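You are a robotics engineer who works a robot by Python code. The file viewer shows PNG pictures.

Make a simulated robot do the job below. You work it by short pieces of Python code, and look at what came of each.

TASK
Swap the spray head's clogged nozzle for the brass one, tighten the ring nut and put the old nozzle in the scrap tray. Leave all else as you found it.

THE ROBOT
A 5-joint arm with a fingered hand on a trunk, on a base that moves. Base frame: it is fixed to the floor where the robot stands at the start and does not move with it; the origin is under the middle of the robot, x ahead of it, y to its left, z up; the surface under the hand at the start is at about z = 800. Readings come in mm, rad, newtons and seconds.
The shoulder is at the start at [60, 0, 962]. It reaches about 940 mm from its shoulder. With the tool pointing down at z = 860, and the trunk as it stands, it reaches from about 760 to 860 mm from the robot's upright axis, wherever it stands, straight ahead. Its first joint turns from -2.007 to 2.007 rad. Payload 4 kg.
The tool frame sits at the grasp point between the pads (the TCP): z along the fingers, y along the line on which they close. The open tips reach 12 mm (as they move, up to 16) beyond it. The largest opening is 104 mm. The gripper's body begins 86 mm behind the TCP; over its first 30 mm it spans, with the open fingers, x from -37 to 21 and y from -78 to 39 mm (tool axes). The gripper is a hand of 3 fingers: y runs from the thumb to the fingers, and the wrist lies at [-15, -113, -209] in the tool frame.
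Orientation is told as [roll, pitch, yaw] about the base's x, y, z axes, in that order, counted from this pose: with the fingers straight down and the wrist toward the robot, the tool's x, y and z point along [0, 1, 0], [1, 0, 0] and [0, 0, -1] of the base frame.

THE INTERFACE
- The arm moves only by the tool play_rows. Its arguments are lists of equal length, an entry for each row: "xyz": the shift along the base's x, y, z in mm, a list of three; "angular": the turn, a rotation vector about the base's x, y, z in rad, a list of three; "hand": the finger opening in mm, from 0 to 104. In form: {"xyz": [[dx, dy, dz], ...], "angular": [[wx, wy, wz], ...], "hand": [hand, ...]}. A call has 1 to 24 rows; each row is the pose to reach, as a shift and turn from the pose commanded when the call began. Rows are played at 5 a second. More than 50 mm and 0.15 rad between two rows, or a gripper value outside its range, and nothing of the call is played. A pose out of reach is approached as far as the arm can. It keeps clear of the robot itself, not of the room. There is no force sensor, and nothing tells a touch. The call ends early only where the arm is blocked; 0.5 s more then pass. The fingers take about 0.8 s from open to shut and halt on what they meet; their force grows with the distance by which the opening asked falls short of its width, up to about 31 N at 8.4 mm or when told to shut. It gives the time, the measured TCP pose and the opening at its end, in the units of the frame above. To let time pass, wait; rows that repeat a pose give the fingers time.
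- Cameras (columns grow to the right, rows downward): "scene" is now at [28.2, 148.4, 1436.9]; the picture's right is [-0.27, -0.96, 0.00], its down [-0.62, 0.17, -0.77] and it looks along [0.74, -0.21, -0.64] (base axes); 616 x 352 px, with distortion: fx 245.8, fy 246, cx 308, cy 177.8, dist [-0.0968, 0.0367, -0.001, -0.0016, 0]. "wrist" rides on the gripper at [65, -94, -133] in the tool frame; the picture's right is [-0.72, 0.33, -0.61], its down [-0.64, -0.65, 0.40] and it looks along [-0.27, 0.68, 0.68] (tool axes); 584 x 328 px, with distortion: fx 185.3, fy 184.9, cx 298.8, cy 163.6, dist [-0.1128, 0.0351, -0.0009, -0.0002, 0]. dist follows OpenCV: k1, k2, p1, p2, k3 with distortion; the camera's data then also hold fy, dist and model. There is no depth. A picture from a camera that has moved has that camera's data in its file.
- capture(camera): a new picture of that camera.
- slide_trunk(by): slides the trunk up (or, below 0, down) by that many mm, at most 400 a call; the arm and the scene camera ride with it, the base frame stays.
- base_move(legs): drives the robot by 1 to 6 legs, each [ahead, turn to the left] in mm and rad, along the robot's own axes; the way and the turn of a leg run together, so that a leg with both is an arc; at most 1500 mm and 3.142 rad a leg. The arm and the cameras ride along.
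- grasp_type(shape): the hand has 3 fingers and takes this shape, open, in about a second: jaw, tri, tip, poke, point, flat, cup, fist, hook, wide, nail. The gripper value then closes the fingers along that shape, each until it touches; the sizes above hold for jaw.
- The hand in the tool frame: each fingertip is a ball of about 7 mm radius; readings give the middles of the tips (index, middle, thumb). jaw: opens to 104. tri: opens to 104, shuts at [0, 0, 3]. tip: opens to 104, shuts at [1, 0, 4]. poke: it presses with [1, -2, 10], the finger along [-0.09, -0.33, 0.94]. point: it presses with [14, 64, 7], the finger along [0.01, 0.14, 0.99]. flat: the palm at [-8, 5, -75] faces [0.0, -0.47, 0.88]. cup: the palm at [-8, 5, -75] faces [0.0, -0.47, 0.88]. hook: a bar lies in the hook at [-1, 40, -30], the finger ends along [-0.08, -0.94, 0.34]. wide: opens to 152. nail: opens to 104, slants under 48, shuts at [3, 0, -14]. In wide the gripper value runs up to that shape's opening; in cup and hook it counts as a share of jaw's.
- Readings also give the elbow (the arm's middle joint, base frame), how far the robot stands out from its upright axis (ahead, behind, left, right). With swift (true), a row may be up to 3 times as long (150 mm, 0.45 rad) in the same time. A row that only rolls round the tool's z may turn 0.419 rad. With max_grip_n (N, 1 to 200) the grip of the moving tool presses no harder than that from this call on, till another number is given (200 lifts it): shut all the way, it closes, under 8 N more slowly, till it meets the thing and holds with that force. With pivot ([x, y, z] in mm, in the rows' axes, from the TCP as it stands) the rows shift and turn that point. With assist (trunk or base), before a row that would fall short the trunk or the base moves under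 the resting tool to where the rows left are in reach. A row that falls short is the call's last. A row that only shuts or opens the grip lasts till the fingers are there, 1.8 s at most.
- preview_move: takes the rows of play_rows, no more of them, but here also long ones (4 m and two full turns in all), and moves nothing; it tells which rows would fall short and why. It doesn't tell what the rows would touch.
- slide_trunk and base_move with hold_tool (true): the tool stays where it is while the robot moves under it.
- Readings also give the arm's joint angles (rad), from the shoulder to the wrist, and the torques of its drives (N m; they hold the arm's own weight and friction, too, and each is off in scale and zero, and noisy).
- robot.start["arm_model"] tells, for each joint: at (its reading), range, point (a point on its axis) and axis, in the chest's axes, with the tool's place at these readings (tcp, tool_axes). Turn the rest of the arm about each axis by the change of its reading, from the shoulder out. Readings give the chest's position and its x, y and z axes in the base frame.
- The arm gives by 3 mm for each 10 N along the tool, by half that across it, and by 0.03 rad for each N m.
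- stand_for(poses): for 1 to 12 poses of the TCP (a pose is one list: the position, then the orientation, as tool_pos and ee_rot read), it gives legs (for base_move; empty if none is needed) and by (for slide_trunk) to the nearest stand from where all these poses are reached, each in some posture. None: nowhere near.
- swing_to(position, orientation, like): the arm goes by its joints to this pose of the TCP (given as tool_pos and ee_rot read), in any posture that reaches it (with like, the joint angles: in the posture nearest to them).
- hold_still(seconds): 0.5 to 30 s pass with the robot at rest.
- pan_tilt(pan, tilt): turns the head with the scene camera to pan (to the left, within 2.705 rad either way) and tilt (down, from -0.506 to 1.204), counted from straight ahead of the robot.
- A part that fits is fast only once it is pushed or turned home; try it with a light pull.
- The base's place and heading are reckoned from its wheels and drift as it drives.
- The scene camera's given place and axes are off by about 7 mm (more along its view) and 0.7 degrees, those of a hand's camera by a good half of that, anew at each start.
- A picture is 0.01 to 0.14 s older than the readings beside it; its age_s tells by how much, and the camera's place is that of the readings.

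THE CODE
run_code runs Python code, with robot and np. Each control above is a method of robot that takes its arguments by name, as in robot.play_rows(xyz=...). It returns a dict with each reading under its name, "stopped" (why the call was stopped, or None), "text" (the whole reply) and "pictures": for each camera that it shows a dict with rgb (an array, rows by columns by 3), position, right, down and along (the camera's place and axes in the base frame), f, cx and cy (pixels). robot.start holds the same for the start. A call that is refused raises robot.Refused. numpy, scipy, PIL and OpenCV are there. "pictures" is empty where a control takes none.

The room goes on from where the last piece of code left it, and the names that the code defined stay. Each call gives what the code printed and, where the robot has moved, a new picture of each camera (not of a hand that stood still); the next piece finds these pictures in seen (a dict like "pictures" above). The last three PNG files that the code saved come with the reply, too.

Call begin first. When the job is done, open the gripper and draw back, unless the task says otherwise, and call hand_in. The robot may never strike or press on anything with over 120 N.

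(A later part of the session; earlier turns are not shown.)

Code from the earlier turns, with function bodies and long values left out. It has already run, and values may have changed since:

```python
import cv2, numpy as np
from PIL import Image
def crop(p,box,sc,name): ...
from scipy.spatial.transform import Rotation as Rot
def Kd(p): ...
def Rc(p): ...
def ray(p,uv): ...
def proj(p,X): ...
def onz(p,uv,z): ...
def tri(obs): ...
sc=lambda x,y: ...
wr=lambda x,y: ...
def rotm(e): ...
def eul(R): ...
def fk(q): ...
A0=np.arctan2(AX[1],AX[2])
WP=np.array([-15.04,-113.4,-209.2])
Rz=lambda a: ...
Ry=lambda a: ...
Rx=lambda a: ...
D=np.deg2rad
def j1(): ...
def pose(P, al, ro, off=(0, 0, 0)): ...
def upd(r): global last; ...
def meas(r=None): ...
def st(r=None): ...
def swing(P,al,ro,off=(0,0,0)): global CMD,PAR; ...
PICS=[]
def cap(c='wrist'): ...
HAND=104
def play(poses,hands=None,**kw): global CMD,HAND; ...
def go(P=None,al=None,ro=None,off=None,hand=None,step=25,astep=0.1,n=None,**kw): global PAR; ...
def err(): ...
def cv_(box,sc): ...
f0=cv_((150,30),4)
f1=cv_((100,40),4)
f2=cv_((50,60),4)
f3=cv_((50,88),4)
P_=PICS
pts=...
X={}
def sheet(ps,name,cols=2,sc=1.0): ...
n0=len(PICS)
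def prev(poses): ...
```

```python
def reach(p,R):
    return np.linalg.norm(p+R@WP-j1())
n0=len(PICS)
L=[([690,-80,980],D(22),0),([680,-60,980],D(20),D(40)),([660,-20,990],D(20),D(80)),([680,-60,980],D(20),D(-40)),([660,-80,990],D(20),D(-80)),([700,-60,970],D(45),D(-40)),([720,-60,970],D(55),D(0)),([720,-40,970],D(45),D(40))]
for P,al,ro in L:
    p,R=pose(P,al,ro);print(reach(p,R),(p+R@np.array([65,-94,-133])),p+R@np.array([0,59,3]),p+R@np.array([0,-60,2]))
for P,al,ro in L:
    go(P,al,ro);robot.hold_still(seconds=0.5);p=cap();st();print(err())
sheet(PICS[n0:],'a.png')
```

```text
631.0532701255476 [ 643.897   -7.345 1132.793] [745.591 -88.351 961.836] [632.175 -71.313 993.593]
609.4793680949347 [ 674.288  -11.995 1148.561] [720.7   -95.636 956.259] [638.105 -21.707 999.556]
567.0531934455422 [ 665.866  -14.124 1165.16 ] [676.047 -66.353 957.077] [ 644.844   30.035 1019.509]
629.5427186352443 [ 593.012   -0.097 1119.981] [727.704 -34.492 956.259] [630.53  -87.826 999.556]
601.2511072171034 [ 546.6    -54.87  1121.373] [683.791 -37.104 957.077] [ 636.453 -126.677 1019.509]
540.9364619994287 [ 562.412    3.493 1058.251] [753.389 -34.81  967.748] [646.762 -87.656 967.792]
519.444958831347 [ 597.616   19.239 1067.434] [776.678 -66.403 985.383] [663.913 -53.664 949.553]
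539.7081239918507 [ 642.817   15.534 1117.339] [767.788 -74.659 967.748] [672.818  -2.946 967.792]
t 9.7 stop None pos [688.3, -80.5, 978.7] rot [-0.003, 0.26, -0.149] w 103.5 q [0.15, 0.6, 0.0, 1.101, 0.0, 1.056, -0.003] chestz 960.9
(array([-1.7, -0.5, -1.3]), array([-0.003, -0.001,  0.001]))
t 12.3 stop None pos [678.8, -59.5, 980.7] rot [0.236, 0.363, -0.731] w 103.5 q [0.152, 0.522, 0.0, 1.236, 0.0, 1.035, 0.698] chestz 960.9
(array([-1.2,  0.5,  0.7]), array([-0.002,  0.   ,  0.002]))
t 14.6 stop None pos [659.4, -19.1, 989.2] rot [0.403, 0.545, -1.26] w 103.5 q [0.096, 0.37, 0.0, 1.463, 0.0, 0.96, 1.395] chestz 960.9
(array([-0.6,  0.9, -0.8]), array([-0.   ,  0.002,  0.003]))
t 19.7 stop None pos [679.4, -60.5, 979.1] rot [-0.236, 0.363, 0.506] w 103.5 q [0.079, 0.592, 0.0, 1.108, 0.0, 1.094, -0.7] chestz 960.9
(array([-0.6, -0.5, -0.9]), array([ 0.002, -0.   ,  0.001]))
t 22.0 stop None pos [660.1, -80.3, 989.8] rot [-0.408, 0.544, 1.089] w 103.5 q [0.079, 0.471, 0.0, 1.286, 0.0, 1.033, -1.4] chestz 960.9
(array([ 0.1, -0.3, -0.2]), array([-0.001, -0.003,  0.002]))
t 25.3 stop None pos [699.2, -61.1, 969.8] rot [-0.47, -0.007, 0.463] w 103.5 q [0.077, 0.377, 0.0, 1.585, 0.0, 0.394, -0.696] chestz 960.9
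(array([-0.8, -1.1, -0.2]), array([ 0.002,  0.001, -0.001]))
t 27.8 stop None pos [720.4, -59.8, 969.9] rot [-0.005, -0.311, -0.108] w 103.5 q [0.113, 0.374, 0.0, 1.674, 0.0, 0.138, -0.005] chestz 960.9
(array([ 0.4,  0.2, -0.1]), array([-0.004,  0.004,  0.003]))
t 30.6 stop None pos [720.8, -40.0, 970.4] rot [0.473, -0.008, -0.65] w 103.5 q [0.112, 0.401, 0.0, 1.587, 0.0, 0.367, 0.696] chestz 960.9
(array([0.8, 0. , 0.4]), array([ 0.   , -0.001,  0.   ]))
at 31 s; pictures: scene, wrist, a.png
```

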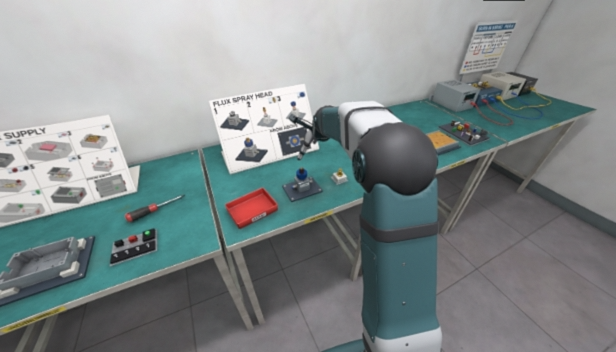

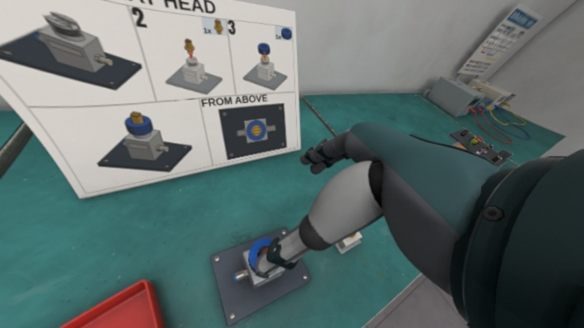

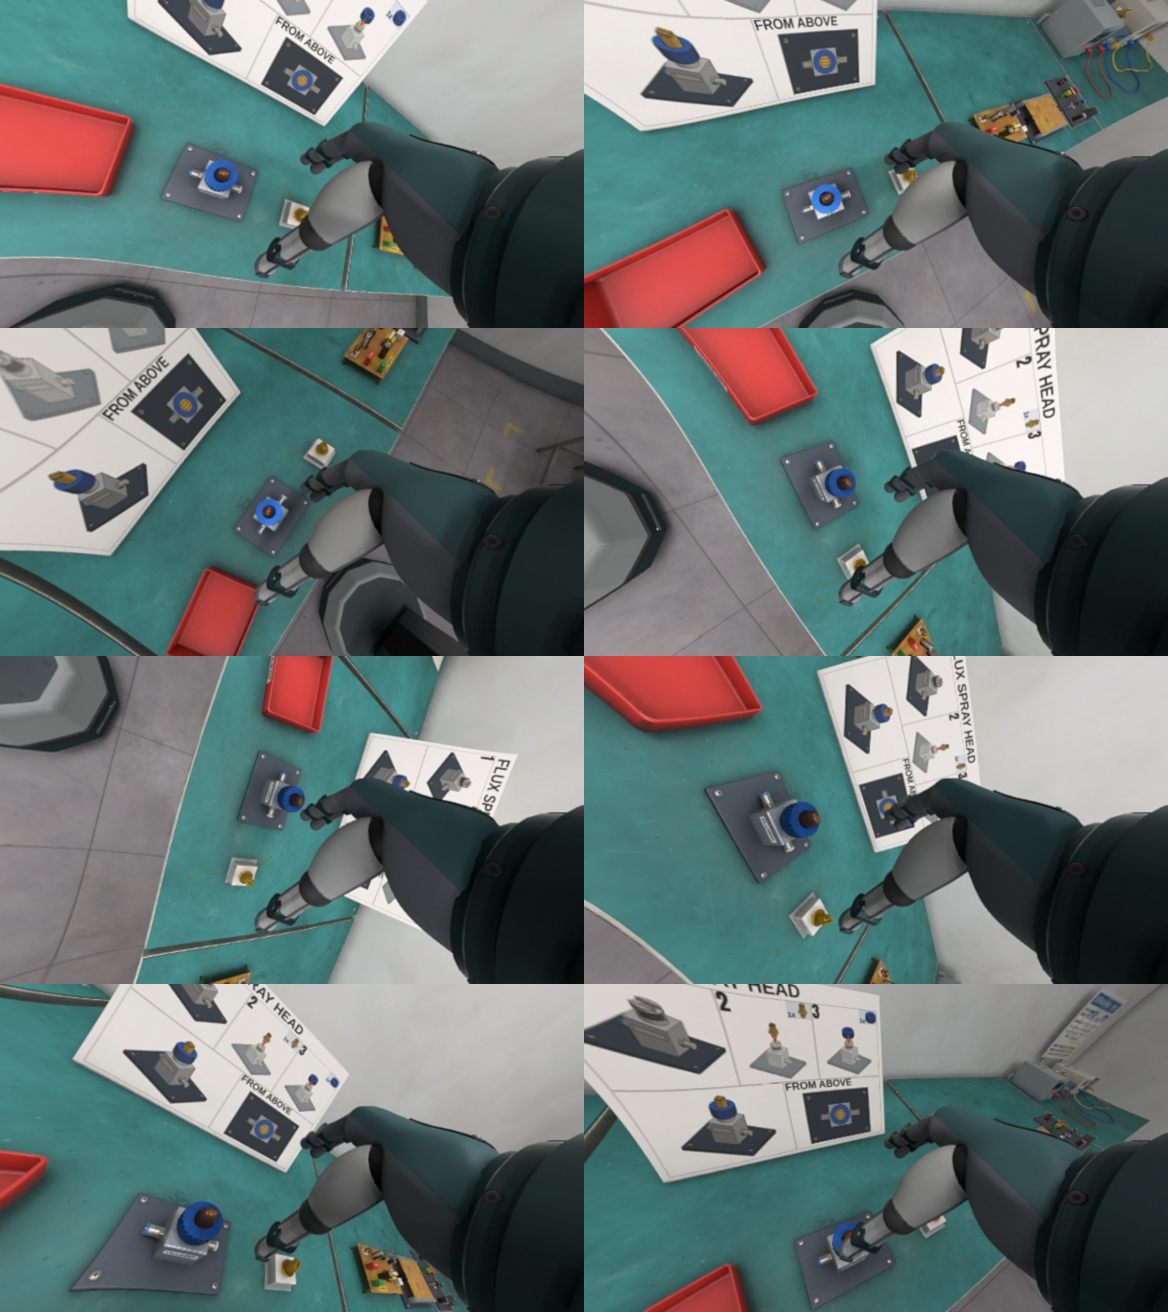

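```python
from scipy.optimize import least_squares
pl={'BL':[(0,f0(518,341)),(1,f1(467,166)),(2,f2(408,85)),(3,f3(707,159))],'BR':[(0,f0(669,440)),(1,f1(681,275)),(2,f2(711,202)),(3,f3(929,269))],'TR':[(0,f0(753,333)),(1,f1(762,129)),(2,f2(791,15)),(3,f3(1026,129))]}
Q={}
for n,o in pl.items():
    Q[n],e=tri([(PICS[i],uv) for i,uv in o]);print(n,Q[n],np.array(e).tolist())
pu=Q['BR']-Q['BL'];pu/=np.linalg.norm(pu);pv=Q['TR']-Q['BR'];pv-=pu*(pv@pu);pv/=np.linalg.norm(pv);print(pu,pv)
# nominal hand-eye
HE=[(p['T'][1].T@(p['position']-p['T'][0]),p['T'][1].T@Rc(p)) for p in PICS]
for t,R in HE[:12]: print(t,Rot.from_matrix(R@HE[0][1].T).as_rotvec())
def rect(p,c,u,v,w,h,res):
    a=np.arange(-w/2,w/2+1e-6,res);b=np.arange(-h/2,h/2+1e-6,res)
    A,B=np.meshgrid(a,-b)
    Xw=c+A[...,None]*u+B[...,None]*v
    uv=proj(p,Xw.reshape(-1,3)).reshape(A.shape+(2,)).astype(np.float32)
    return cv2.remap(p['rgb'],uv[...,0],uv[...,1],cv2.INTER_CUBIC),uv
ims=[rect(p,Q['BL']+pv*110,pu,pv,440,300,1.0)[0] for p in PICS]
sheet(ims,'a.png',3)
ims=[rect(p,np.array([700,-15,806.]),np.array([0,-1,0.]),np.array([1,0,0.]),200,160,0.5)[0] for p in PICS]
sheet(ims,'b.png',3)
```

```text
BL [917.68   14.982 815.404] [[-0.1, 0.1], [-0.2, -0.1], [0.0, -0.4], [0.3, 0.3]]
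BR [ 945.922 -120.955  814.741] [[-0.1, 0.8], [0.0, -0.4], [0.0, -0.6], [-0.1, -0.0]]
TR [1000.327 -111.875  899.832] [[0.2, 0.2], [-0.2, -0.0], [-0.0, 0.3], [-0.0, -0.4]]
[ 0.203 -0.979 -0.005] [0.533 0.107 0.839]
[  66.961  -95.317 -132.776] [0. 0. 0.]
[  65.204  -94.817 -132.12 ] [0.004 0.001 0.003]
[  65.904  -95.275 -131.891] [0.004 0.001 0.   ]
[  66.451  -94.861 -132.667] [0.002 0.001 0.001]
[  65.448  -93.123 -133.228] [ 0.001  0.002 -0.   ]
[  66.097  -93.91  -131.482] [ 0.002  0.001 -0.001]
[  64.323  -93.955 -133.   ] [0.001 0.002 0.   ]
[  65.942  -93.867 -134.206] [ 0.005 -0.    -0.001]
[  65.443  -93.143 -132.428] [0.003 0.    0.   ]
[  67.135  -93.201 -132.641] [ 0.003 -0.    -0.   ]
[  66.128  -95.359 -131.296] [0.001 0.004 0.005]
[  64.873  -94.465 -132.786] [ 0.003 -0.001 -0.   ]
at 31 s; pictures: a.png, b.png
```

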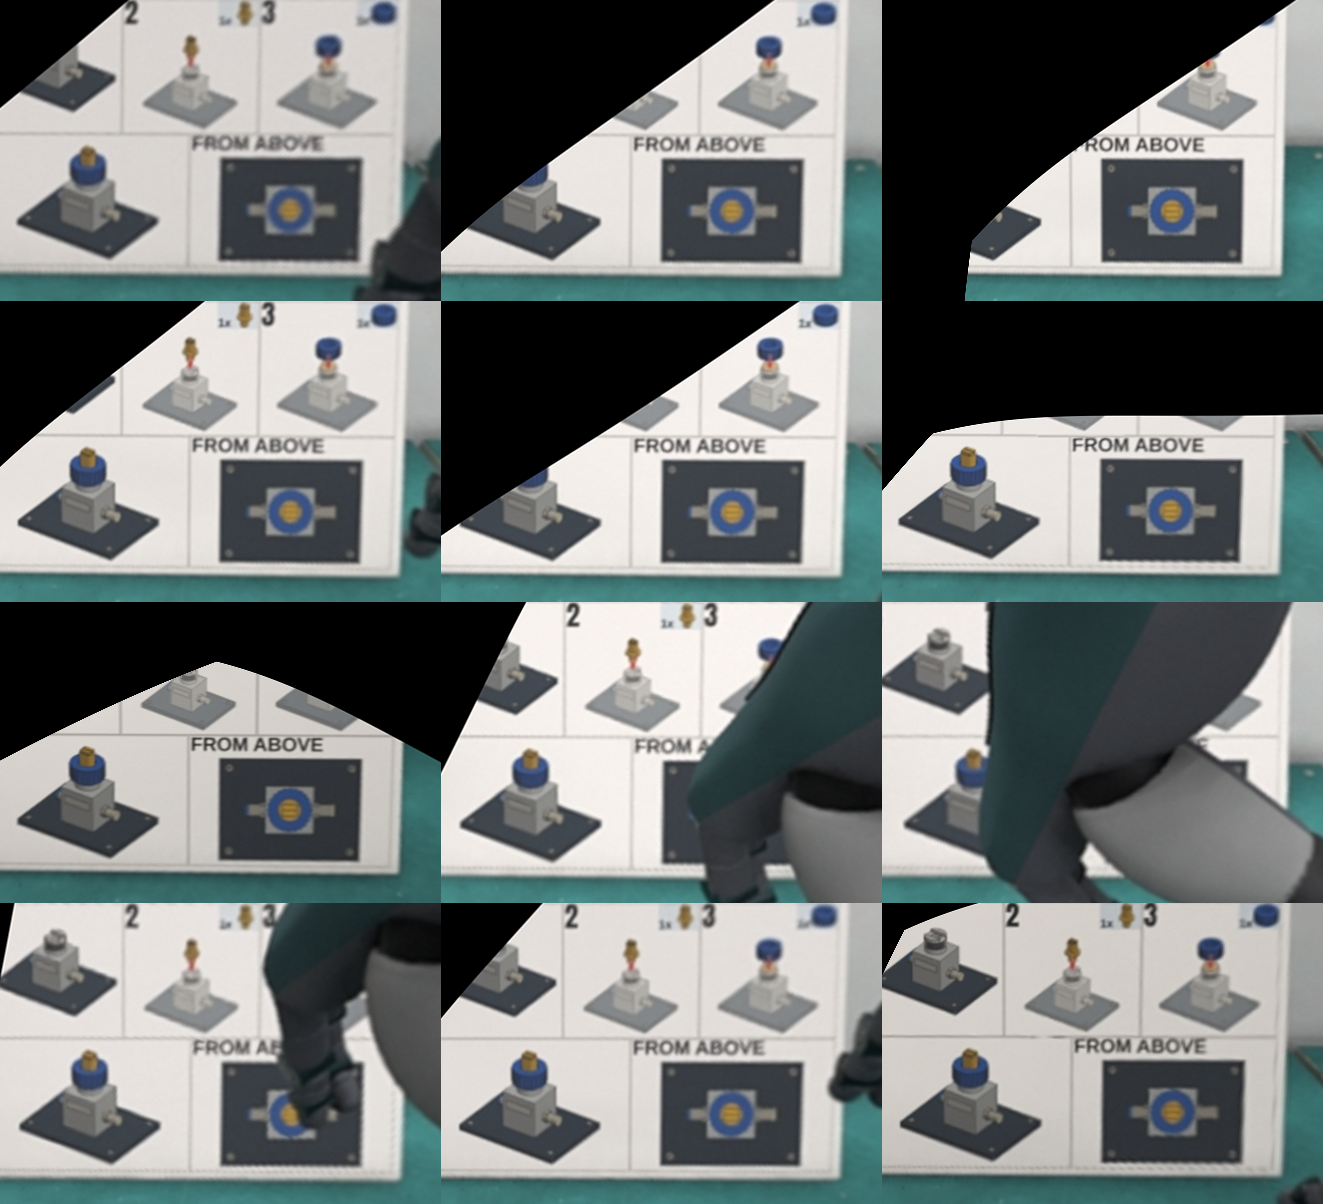

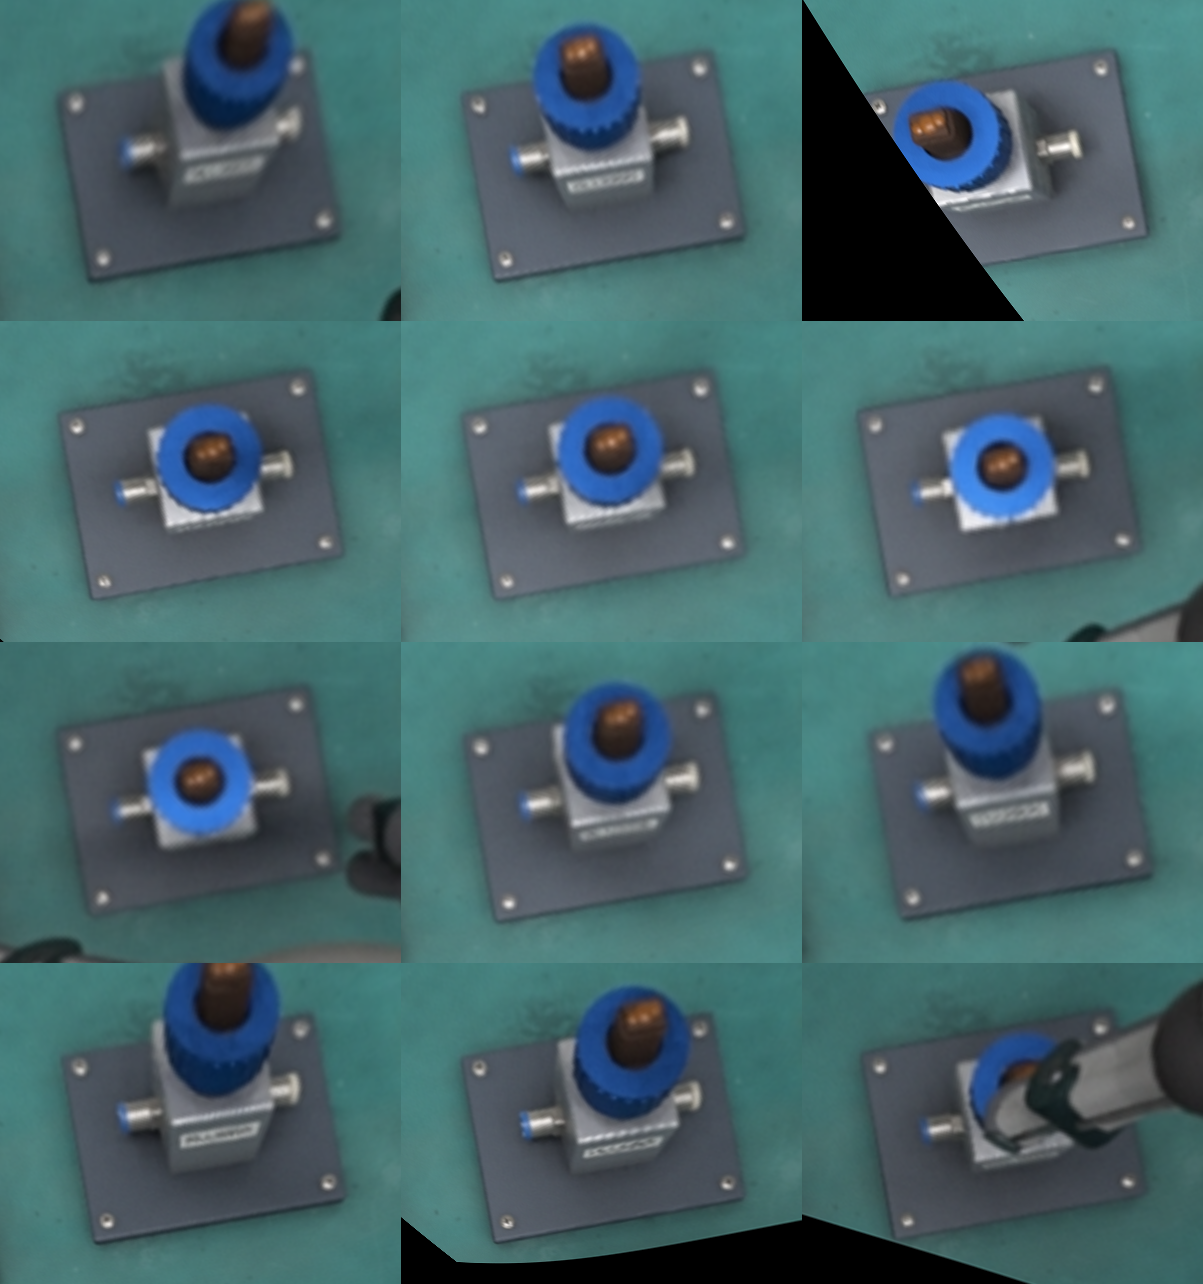

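```python
CAL=np.zeros(6)
def cal(p,c=None):
    c=CAL if c is None else c
    if p.get('cam','wrist')!='wrist': return p
    p0=p.get('raw',p)
    R=Rc(p0);q=dict(p0);q['raw']=p0
    q['position']=np.array(p0['position'])+R@c[:3];R2=R@Rot.from_rotvec(c[3:]).as_matrix()
    q['right'],q['down'],q['along']=R2.T;return q
ex=np.array([1.,0,0]);ey=np.array([0,1.,0]);ez=np.array([0,0,1.])
patches=[]
for n in['scrFL','scrFR','scrBL','scrBR']: patches.append([X[n].copy(),-ey,ex,22,0.5,4,n])
c0=Q['BL']+pv*110
for (px,py) in [(222,160),(360,160),(222,260),(360,260),(290,211),(88,165),(25,222),(155,222),(110,252),(190,50),(328,48),(375,15),(133,14),(268,14),(210,144),(300,144),(395,270),(190,265)]:
    patches.append([c0+pu*(px-220)+pv*(150-py),pu,pv,40,1.0,3,'pl%d_%d'%(px,py)])
def gray(im): return cv2.cvtColor(im,cv2.COLOR_RGB2GRAY).astype(np.float32)
def match(p,pt,ref,srch=6):
    c,u,v,w,res=pt[:5]
    im,uv=rect(p,c,u,v,w+2*srch,w+2*srch,res)
    H,Wd=p['rgb'].shape[:2]
    if uv[...,0].min()<1 or uv[...,1].min()<1 or uv[...,0].max()>Wd-2 or uv[...,1].max()>H-2: return None
    if (c-p['position'])@p['along']<20: return None
    m=cv2.matchTemplate(gray(im),ref,cv2.TM_CCOEFF_NORMED);_,mx,_,(i,j)=cv2.minMaxLoc(m)
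    if mx<0.85 or i in(0,m.shape[1]-1) or j in (0,m.shape[0]-1): return None
    di=0.5*(m[j,i-1]-m[j,i+1])/(m[j,i-1]-2*m[j,i]+m[j,i+1]);dj=0.5*(m[j-1,i]-m[j+1,i])/(m[j-1,i]-2*m[j,i]+m[j+1,i])
    return proj(p,c+u*((i+di)*res-srch)-v*((j+dj)*res-srch))[0]
def runBA(pics,iters=2,free=False):
    global CAL
    for it in range(iters):
        obs=[]
        for k,pt in enumerate(patches):
            ref=gray(rect(cal(PICS[pt[5]]),pt[0],pt[1],pt[2],pt[3],pt[3],pt[4])[0])
            for i,p in enumerate(pics):
                uv=match(cal(p),pt,ref)
                if uv is not None: obs.append((k,i,uv))
        def f(x):
            cs=[cal(p,x[:6]) for p in pics];Xs=x[6:].reshape(-1,3);r=[]
            for i in range(len(pics)):
                o=[(k,uv) for k,ii,uv in obs if ii==i]
                if o: r.append((proj(cs[i],Xs[[k for k,_ in o]])-np.array([uv for _,uv in o])).ravel())
            return np.concatenate(r+[x[:3]/5*0.2,x[3:6]/0.01*0.2,(Xs-np.array([pt[0] for pt in patches])).ravel()*0.002])
        sol=least_squares(f,np.r_[CAL,np.concatenate([pt[0] for pt in patches])],loss='soft_l1',f_scale=0.3,x_scale='jac')
        CAL=sol.x[:6]
        for k,pt in enumerate(patches): pt[0]=sol.x[6+3*k:9+3*k]
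        r=sol.fun[:2*len(obs)];print(len(obs),'rms',r.std(),np.median(abs(r)),CAL)
    return obs
obs=runBA(PICS,3)
for pt in patches[:4]: print(pt[6],pt[0])
for i,p in enumerate(PICS):
    e=np.array([proj(cal(p),patches[k][0])[0]-uv for k,ii,uv in obs if ii==i]);print(i,len(e),e.mean(0),e.std(0))
```

```text
184 rms 0.2708609096061255 0.17371594201184593 [ 0.892 -2.293  0.229 -0.003  0.002  0.001]
184 rms 0.2752189288984753 0.17785547456362139 [ 0.885 -2.23   0.249 -0.003  0.002  0.002]
184 rms 0.27583227752521877 0.17435646213007772 [ 0.887 -2.229  0.239 -0.003  0.002  0.002]
scrFL [652.204  35.917 806.587]
scrFR [671.189 -76.524 806.198]
scrBL [730.159  48.582 806.666]
scrBR [749.627 -62.695 806.641]
0 18 [-0.108  0.27 ] [0.097 0.139]
1 15 [-0.279 -0.218] [0.154 0.076]
2 9 [ 0.115 -0.068] [0.137 0.235]
3 20 [0.124 0.143] [0.175 0.152]
4 14 [-0.275 -0.304] [0.146 0.102]
5 17 [ 0.537 -0.141] [0.111 0.161]
6 16 [-0.015  0.017] [0.063 0.114]
7 14 [ 0.046 -0.043] [0.075 0.104]
8 6 [-0.213 -0.656] [0.213 0.169]
9 15 [0.056 0.183] [0.111 0.161]
10 20 [ 0.254 -0.056] [0.083 0.175]
11 20 [-0.388  0.289] [0.09  0.137]
at 31 s; pictures: none, as the robot has not moved
```

```python
CAMT=np.array([65.5,-94.3,-132.6])
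HC=np.array([700.8,-13.7])
def spheres(p,R,w=104):
    h=w/2+7
    L=[([6,h,3],9),([-11,h,4],9),([0,-h,2],9),([0,h+5,-30],20),([0,-h,-30],16),([0,45,-65],28),([0,-45,-60],24),([-5,-15,-95],45),([-10,-45,-125],48),([-15,-75,-160],52),(WP,60),(CAMT,25),(CAMT+[-5,-12,-15],28)]
    return [(p+R@np.array(c,float),r) for c,r in L]
pn=np.cross(pu,pv);pn*=np.sign(pn[2])
def clear(p,R,w=104):
    o={}
    for k,(c,r) in enumerate(spheres(p,R,w)):
        def cyl(xy,rad,top):
            a=max(np.linalg.norm(c[:2]-xy)-rad,0);b=max(c[2]-top,0);return np.hypot(a,b)-r
        for n,d in [('table',c[2]-800-r),('head',cyl(HC,30,900)),('brass',cyl(np.array([717,-173]),30,852)),('placard',(c-Q['BL'])@pn-r),('tray',cyl(np.array([650,190]),110,830))]:
            if n not in o or d<o[n][0]: o[n]=(round(float(d)),k)
    return o
for P,al,ro in [([635,-165,895],D(70),D(-105)),([640,-165,890],D(75),D(-105)),([640,-165,890],D(60),D(-105))]:
    p,R=pose(P,al,ro,CAMT);print(p,reach(p,R),clear(p,R),prev([(p,R)]))
    Rcam=R@HE[0][1];v=Rcam.T@(np.array([717,-173,838])-P);print(v,v[:2]/v[2]*185+[299,164])
```

```text
[ 809.034 -186.296  899.912] 551.6423150420719 {'table': (58, 3), 'head': (43, 8), 'brass': (28, 7), 'placard': (108, 0), 'tray': (186, 9)} would fall short: row 1 (row 1: the arm can't take that pose from this posture; short by 173.0 mm and 2.356 rad; another posture of the arm reaches the last pose; with assist the robot looks for a place from which the rows are in reach)
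fingertips at the last pose, as now bent (base frame): [[846.0, -151.0, 871.0], [853.0, -148.0, 886.0], [773.0, -227.0, 923.0]]
[-35.77  -32.042  87.925] [223.737  96.58 ]
[ 812.995 -185.808  910.135] 548.4208495540098 {'table': (65, 11), 'head': (42, 8), 'brass': (32, 7), 'placard': (110, 0), 'tray': (180, 10)} would fall short: row 1 (row 1: the arm can't take that pose from this posture; short by 171.0 mm and 2.374 rad; another posture of the arm reaches the last pose; with assist the robot looks for a place from which the rows are in reach)
fingertips at the last pose, as now bent (base frame): [[852.0, -151.0, 884.0], [858.0, -148.0, 899.0], [775.0, -226.0, 931.0]]
[-36.614 -34.714  78.43 ] [212.636  82.117]
[ 812.297 -185.672  864.47 ] 572.8896100977297 {'table': (21, 0), 'head': (38, 8), 'brass': (10, 7), 'placard': (87, 1), 'tray': (184, 8)} would fall short: row 1 (row 1: the arm can't take that pose from this posture; short by 177.0 mm and 2.199 rad; another posture of the arm reaches the last pose; with assist the robot looks for a place from which the rows are in reach)
fingertips at the last pose, as now bent (base frame): [[843.0, -150.0, 831.0], [854.0, -147.0, 844.0], [781.0, -227.0, 892.0]]
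[-25.407 -15.603  88.363] [245.807 131.332]
at 31 s; pictures: scene, wrist
```

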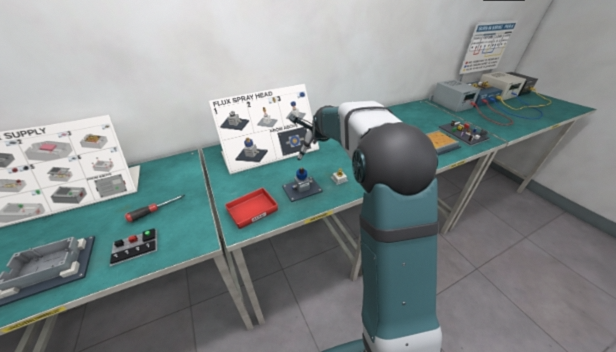

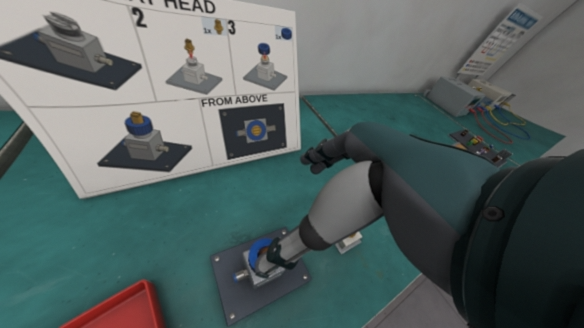

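```python
def path(P,al,ro,off,n=12):
    P0=CMD[0]+CMD[1]@np.array(off,float);al0,ro0=PAR[1:3]
    return [pose(P0+(np.array(P)-P0)*t,al0+(al-al0)*t,ro0+(ro-ro0)*t,off) for t in np.arange(1,n+1)/n]
def sgo(P,al,ro,off=(0,0,0),m=20,**kw):
    ps=path(P,al,ro,off);w={}
    for p,R in ps:
        assert reach(p,R)<685
        for k,v in clear(p,R,HAND).items():
            if k not in w or v<w[k]: w[k]=v
    print('clear',w)
    assert min(v[0] for v in w.values())>=m
    return go(P,al,ro,off,**kw)
sgo([620,-170,1040],D(75),D(-105),CAMT)
sgo([630,-170,905],D(75),D(-105),CAMT,step=15);st();print(err())
p=cap();uv=proj(cal(p),[717,-173,835])[0];print(uv)
def zoom(p,Xw,half,name=None,out=900,up=None):
    # virtual pinhole view centred on Xw, upright; half = half width in mm at Xw
    q=cal(p);d=np.array(Xw,float)-q['position'];d/=np.linalg.norm(d)
    upv=ez if up is None else np.array(up,float)
    u=np.cross(d,upv);u/=np.linalg.norm(u);v=np.cross(u,d)
    im=rect(q,np.array(Xw,float),u,v,2*half,2*half,2*half/(out-1))[0]
    if name: Image.fromarray(im).save(name)
    return im
zoom(p,[717,-173,830],40,'a.png');
```

```text
clear {'table': (158, 2), 'head': (58, 2), 'brass': (121, 2), 'placard': (209, 0), 'tray': (173, 2)}
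clear {'table': (80, 11), 'head': (55, 8), 'brass': (44, 7), 'placard': (128, 0), 'tray': (194, 10)}
t 40.8 stop None pos [801.3, -193.1, 924.5] rot [-1.511, 0.364, 0.765] w 103.5 q [0.206, 0.703, 0.0, 1.587, 0.0, -0.457, -1.833] chestz 960.9
(array([-1.448, -0.335, -0.635]), array([-0.001,  0.   , -0.002]))
[214.25   65.526]
at 41 s; pictures: scene, wrist, a.png
```

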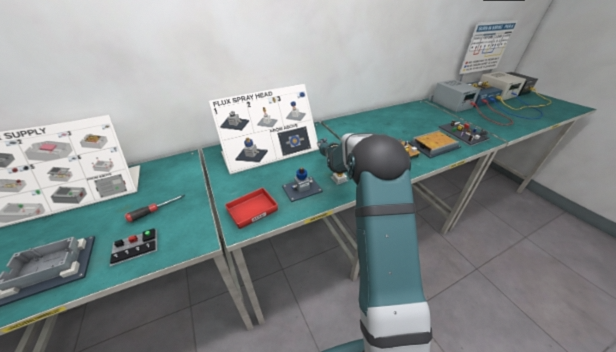

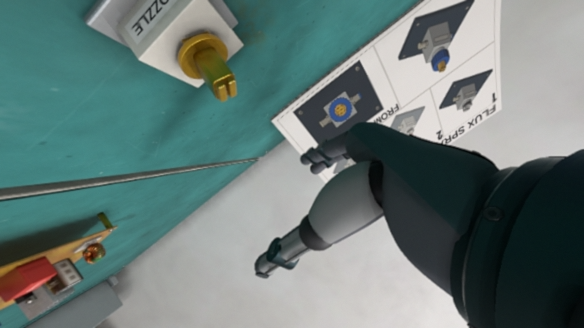

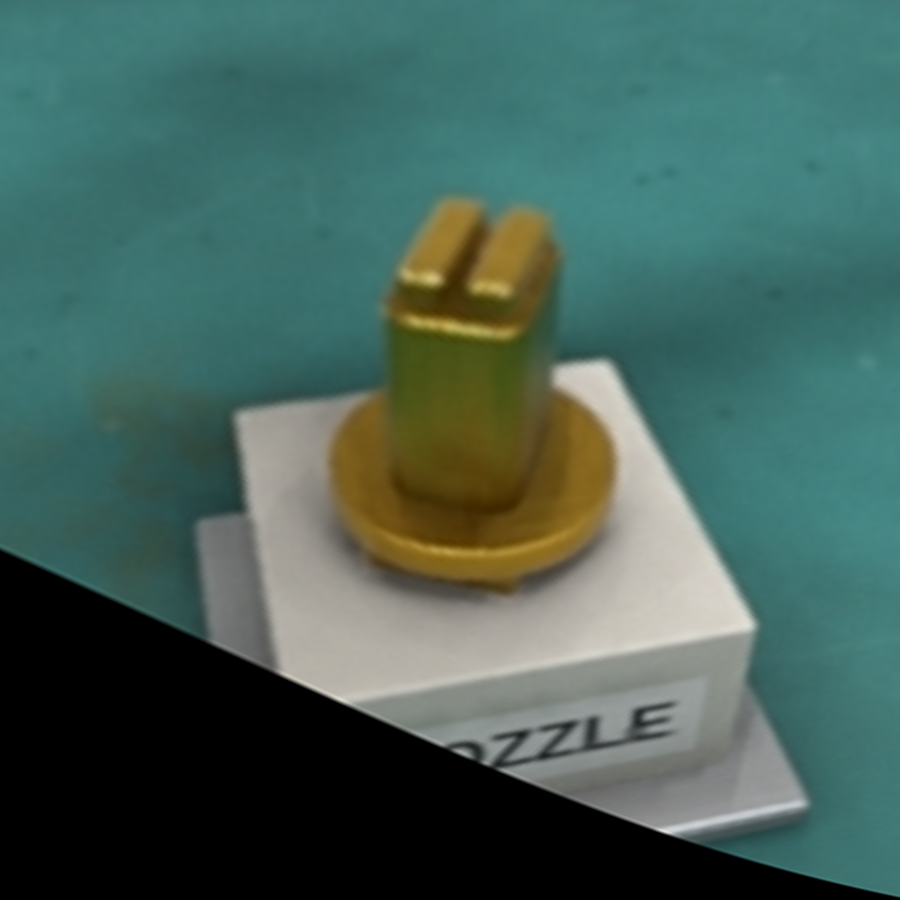

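```python
sgo([640,-215,915],D(62),D(-100),CAMT,step=15);robot.hold_still(seconds=0.5)
p=cap();zoom(p,[717,-173,830],40,'a.png');iB2=len(PICS)-1
sgo([600,-170,980],D(80),D(-105),CAMT)
sgo([590,-20,980],D(80),D(-105),CAMT)
sgo([595,-25,925],D(80),D(-105),CAMT,step=15);robot.hold_still(seconds=0.5)
p=cap();zoom(p,[700.8,-13.7,865],45,'b.png');st();print(len(PICS))
```

```text
clear {'table': (57, 0), 'head': (59, 8), 'brass': (37, 7), 'placard': (118, 0), 'tray': (198, 10)}
clear {'table': (68, 0), 'head': (99, 7), 'brass': (44, 7), 'placard': (124, 0), 'tray': (244, 7)}
clear {'table': (155, 11), 'head': (73, 5), 'brass': (129, 7), 'placard': (184, 0), 'tray': (145, 5)}
clear {'table': (100, 11), 'head': (28, 7), 'brass': (148, 2), 'placard': (151, 0), 'tray': (94, 5)}
t 47.5 stop None pos [765.8, -2.8, 958.5] rot [-1.589, 0.312, 0.994] w 103.5 q [-0.049, 0.524, 0.0, 1.859, 0.0, -0.639, -1.834] chestz 960.9
15
at 48 s; pictures: scene, wrist, a.png, b.png
```

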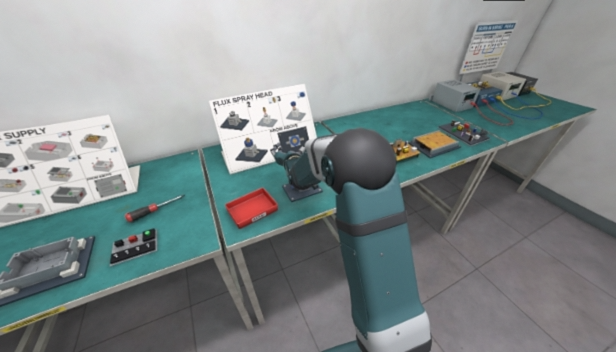

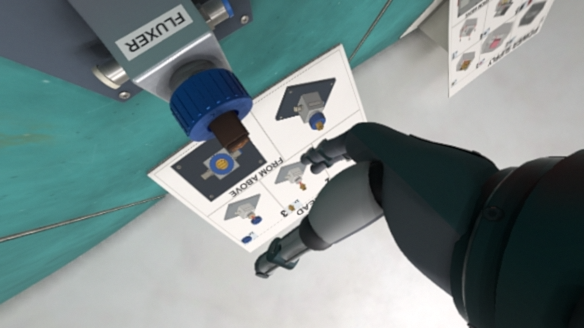

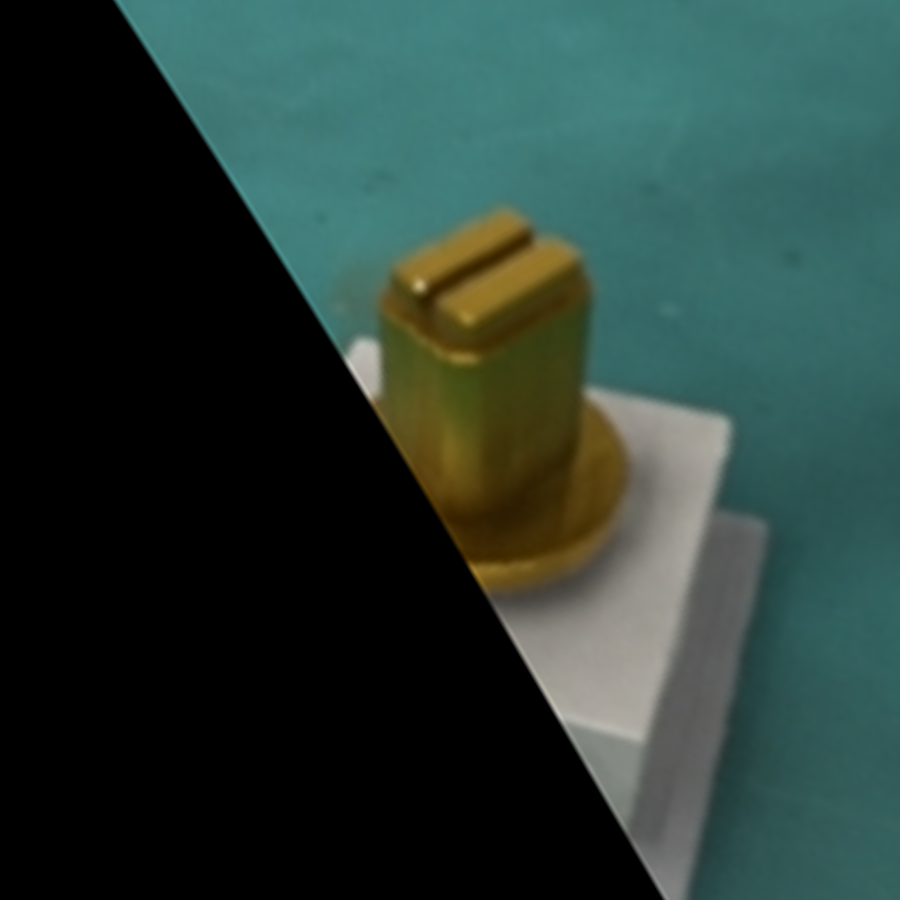

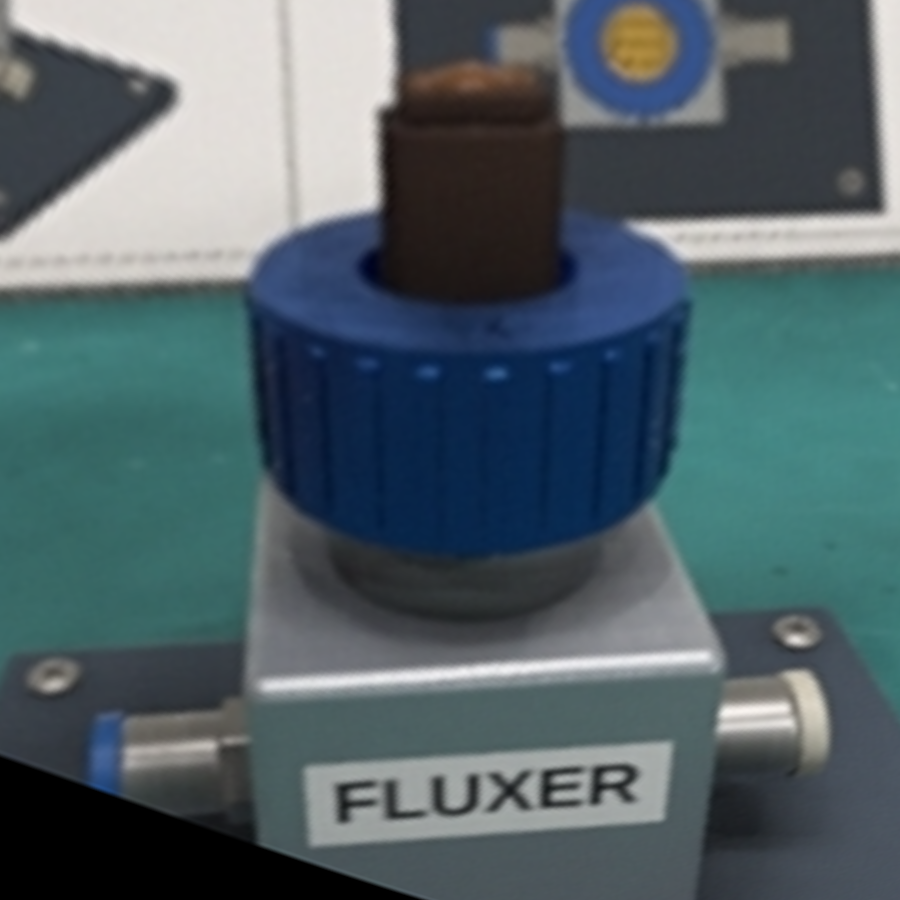

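```python
from scipy.ndimage import map_coordinates
from scipy.spatial import ConvexHull
TH=np.linspace(0,2*np.pi,90,endpoint=False)
def circ(c,r,z,R=None):
    L=np.c_[r*np.cos(TH),r*np.sin(TH),np.full(len(TH),z)]
    if R is not None: L=L@R.T
    return L+np.r_[c[:2],c[2] if len(c)>2 else 0]
def blue(im):
    f=im.astype(float);return (f[...,2]-f[...,1])/(f[...,2]+f[...,1]+20)
def samp(im,uv): return np.stack([map_coordinates(im[...,k].astype(float),[uv[...,1],uv[...,0]],order=1,mode='nearest') for k in range(3)],-1)
def edges(p,pts3,score=blue,thr=0.14,rng=3.5):
    uv=proj(p,pts3);h=ConvexHull(uv).vertices;out=[]
    ts=np.arange(-rng,rng+.01,0.25);H,Wd=p['rgb'].shape[:2]
    for a,i in enumerate(h):
        t=uv[h[(a+1)%len(h)]]-uv[h[a-1]];t/=np.linalg.norm(t);n=np.array([t[1],-t[0]])
        if n@(uv[i]-uv[h].mean(0))<0:n=-n
        L=uv[i]+ts[:,None]*n
        if L.min()<1 or L[:,0].max()>Wd-2 or L[:,1].max()>H-2: continue
        c=samp(p['rgb'],L);sc_=score(c)
        if sc_[0]<thr or sc_[-1]>thr*0.7: continue
        k=np.where(sc_>thr)[0].max();k0=max(k-6,0);k1=min(k+6,len(ts)-1)
        dv=c[k0]-c[k1]
        if np.linalg.norm(dv)<25: continue
        w=(c-c[k1])@dv/(dv@dv);ks=[j for j in range(k0,k1) if w[j]>=.5>w[j+1]]
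        if not ks: continue
        j=ks[0];tt=ts[j]+0.25*(w[j]-.5)/(w[j]-w[j+1]);out.append((i,n,uv[i]+tt*n))
    return out
def fit(pics,model,x0,fix=(),score=blue,thr=0.14,its=4,rng=3.5,prior=None):
    x=np.array(x0,float);fr=[i for i in range(len(x)) if i not in fix];ps=[cal(p) for p in pics]
    for it in range(its):
        E=[edges(p,model(x),score,thr,rng) for p in ps]
        def f(y):
            z=x.copy();z[fr]=y;M=model(z);r=[]
            for p,e in zip(ps,E):
                if e:
                    uv=proj(p,M[[i for i,_,_ in e]]);r.append(((uv-np.array([o for _,_,o in e]))*np.array([n for _,n,_ in e])).sum(1))
            if prior is not None: r.append(((z-x0)*prior))
            return np.concatenate(r)
        sol=least_squares(f,x[fr],loss='soft_l1',f_scale=0.3);x[fr]=sol.x
    return x,np.round(sol.fun.std(),2),[len(e) for e in E]
nutm=lambda x:np.r_[circ(x[:2],x[2],x[3]),circ(x[:2],x[2],x[4])]
x,e,n=fit(PICS,nutm,[700.8,-13.7,20.5,881,861]);print(x,e,n);NUT=x
for i,p in enumerate(PICS):
    if n[i]>20: print(i,fit([p],nutm,NUT,fix=(2,3,4)))
def overlay(p,Xw,half,curves,name,out=900,up=None):
    im=zoom(p,Xw,half,None,out,up).copy();q=cal(p);o=q['position'];d=np.array(Xw,float)-o;L=np.linalg.norm(d);d/=L
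    u=np.cross(d,ez if up is None else up);u/=np.linalg.norm(u);v=np.cross(u,d)
    for c in curves:
        c=np.atleast_2d(c)-o;c=c*(L/(c@d))[:,None];px=np.c_[(c@u+half),(half-c@v)]*(out-1)/(2*half)
        for a in px: cv2.circle(im,(int(round(a[0])),int(round(a[1]))),1 if len(px)>8 else 3,(255,0,0) if len(px)<=8 else (255,255,0),-1)
    if name: Image.fromarray(im).save(name)
    return im
overlay(PICS[14],[700.8,-13.7,865],45,[nutm(NUT),circ(NUT[:2],10.5,NUT[3])],'a.png');
```

```text
[700.7   -16.203  20.066 883.415 865.609] 0.56 [76, 80, 76, 92, 92, 92, 92, 90, 77, 76, 86, 41, 0, 0, 72]
0 (array([700.402, -15.412,  20.066, 883.415, 865.609]), np.float64(0.27), [77])
1 (array([700.442, -16.704,  20.066, 883.415, 865.609]), np.float64(0.2), [80])
2 (array([700.348, -16.448,  20.066, 883.415, 865.609]), np.float64(0.3), [76])
3 (array([700.811, -15.995,  20.066, 883.415, 865.609]), np.float64(0.21), [92])
4 (array([701.174, -17.089,  20.066, 883.415, 865.609]), np.float64(0.17), [92])
5 (array([701.51 , -15.515,  20.066, 883.415, 865.609]), np.float64(0.32), [92])
6 (array([700.786, -16.617,  20.066, 883.415, 865.609]), np.float64(0.3), [92])
7 (array([700.749, -16.34 ,  20.066, 883.415, 865.609]), np.float64(0.18), [92])
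8 (array([701.268, -16.826,  20.066, 883.415, 865.609]), np.float64(0.18), [77])
9 (array([700.081, -15.52 ,  20.066, 883.415, 865.609]), np.float64(0.35), [77])
10 (array([700.017, -16.033,  20.066, 883.415, 865.609]), np.float64(0.23), [85])
11 (array([701.354, -17.217,  20.066, 883.415, 865.609]), np.float64(0.16), [40])
14 (array([701.155, -15.369,  20.066, 883.415, 865.609]), np.float64(0.52), [74])
at 48 s; pictures: a.png
```

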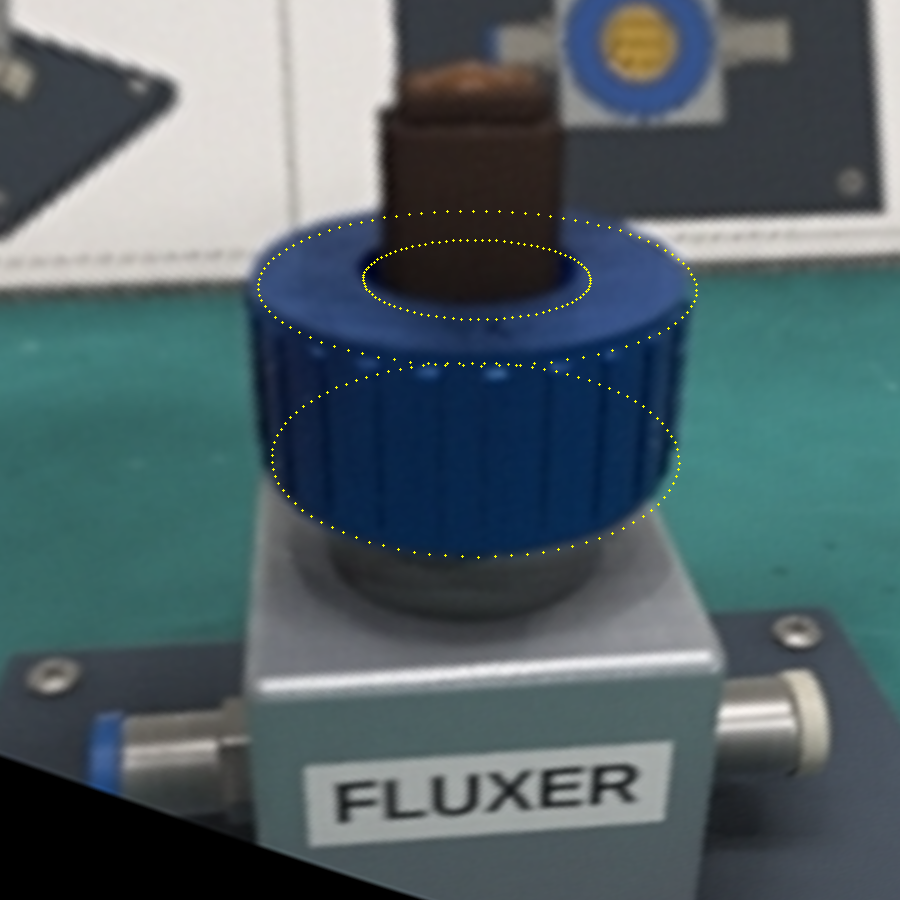

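```python
HC=np.array([700.7,-16.2])
sgo([590,-25,1000],D(80),D(-105),CAMT)
sgo([640,-16,990],A0,0,(0,0,0))
def grip(w,**kw):
    return play([CMD],[w],**kw)
ims=[]
for shp in ['tip','tri','nail']:
    r=upd(robot.grasp_type(shape=shp));HAND=104;print(shp,r['width'],r['fingertips'])
    for w in [60,40,25,12]:
        r=grip(w);print(w,r['width'],r['fingertips'])
        if w in(40,12): ims.append(cap()['rgb'][90:300,200:460])
sheet(ims,'a.png',2,2.2)
```

```text
clear {'table': (106, 11), 'head': (34, 7), 'brass': (153, 2), 'placard': (155, 0), 'tray': (100, 5)}
clear {'table': (177, 1), 'head': (77, 1), 'brass': (167, 1), 'placard': (204, 0), 'tray': (174, 5)}
tip 97.8 [[0.0, 58.2, 1.8], [-9.4, -4.1, -42.4], [0.3, -59.4, 2.3]]
60 56.2 [[1.5, 36.5, 4.2], [-8.5, -3.9, -48.4], [-0.2, -36.7, 2.6]]
40 40.1 [[0.3, 26.6, 3.6], [-8.6, -4.5, -46.6], [0.2, -27.2, 2.7]]
25 22.2 [[1.4, 19.1, 4.1], [-8.6, -4.5, -46.6], [-0.8, -20.1, 3.0]]
12 12.0 [[1.8, 5.9, 1.9], [-8.7, -3.8, -48.5], [1.1, -7.3, 0.6]]
tri 95.6 [[7.5, 58.2, 3.4], [-9.3, 52.6, 5.2], [0.7, -58.5, 2.2]]
60 58.8 [[7.7, 37.5, 4.2], [-9.4, 38.2, 4.6], [0.4, -36.4, 3.1]]
40 40.6 [[9.0, 26.5, 4.1], [-9.3, 26.5, 3.5], [-0.1, -28.1, 3.4]]
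25 24.9 [[9.7, 19.0, 4.3], [-8.2, 19.0, 2.2], [-0.5, -19.3, 2.3]]
12 11.7 [[7.9, 8.9, 2.9], [-8.8, 10.3, 2.9], [1.1, -8.2, 1.2]]
nail 95.9 [[0.9, 56.3, 3.6], [-8.5, -4.1, -45.8], [0.1, -57.1, 2.5]]
60 60.2 [[-0.2, 37.0, -4.8], [-9.2, -4.3, -46.3], [-0.1, -37.8, -6.6]]
40 40.5 [[1.0, 27.4, -13.0], [-9.2, -4.3, -46.3], [1.6, -28.2, -15.5]]
25 23.2 [[1.8, 16.8, -13.6], [-9.2, -4.0, -48.2], [2.0, -19.7, -15.5]]
12 11.9 [[3.5, 12.6, -13.8], [-9.0, -4.3, -46.5], [3.3, -13.8, -16.3]]
at 73 s; pictures: scene, wrist, a.png
```

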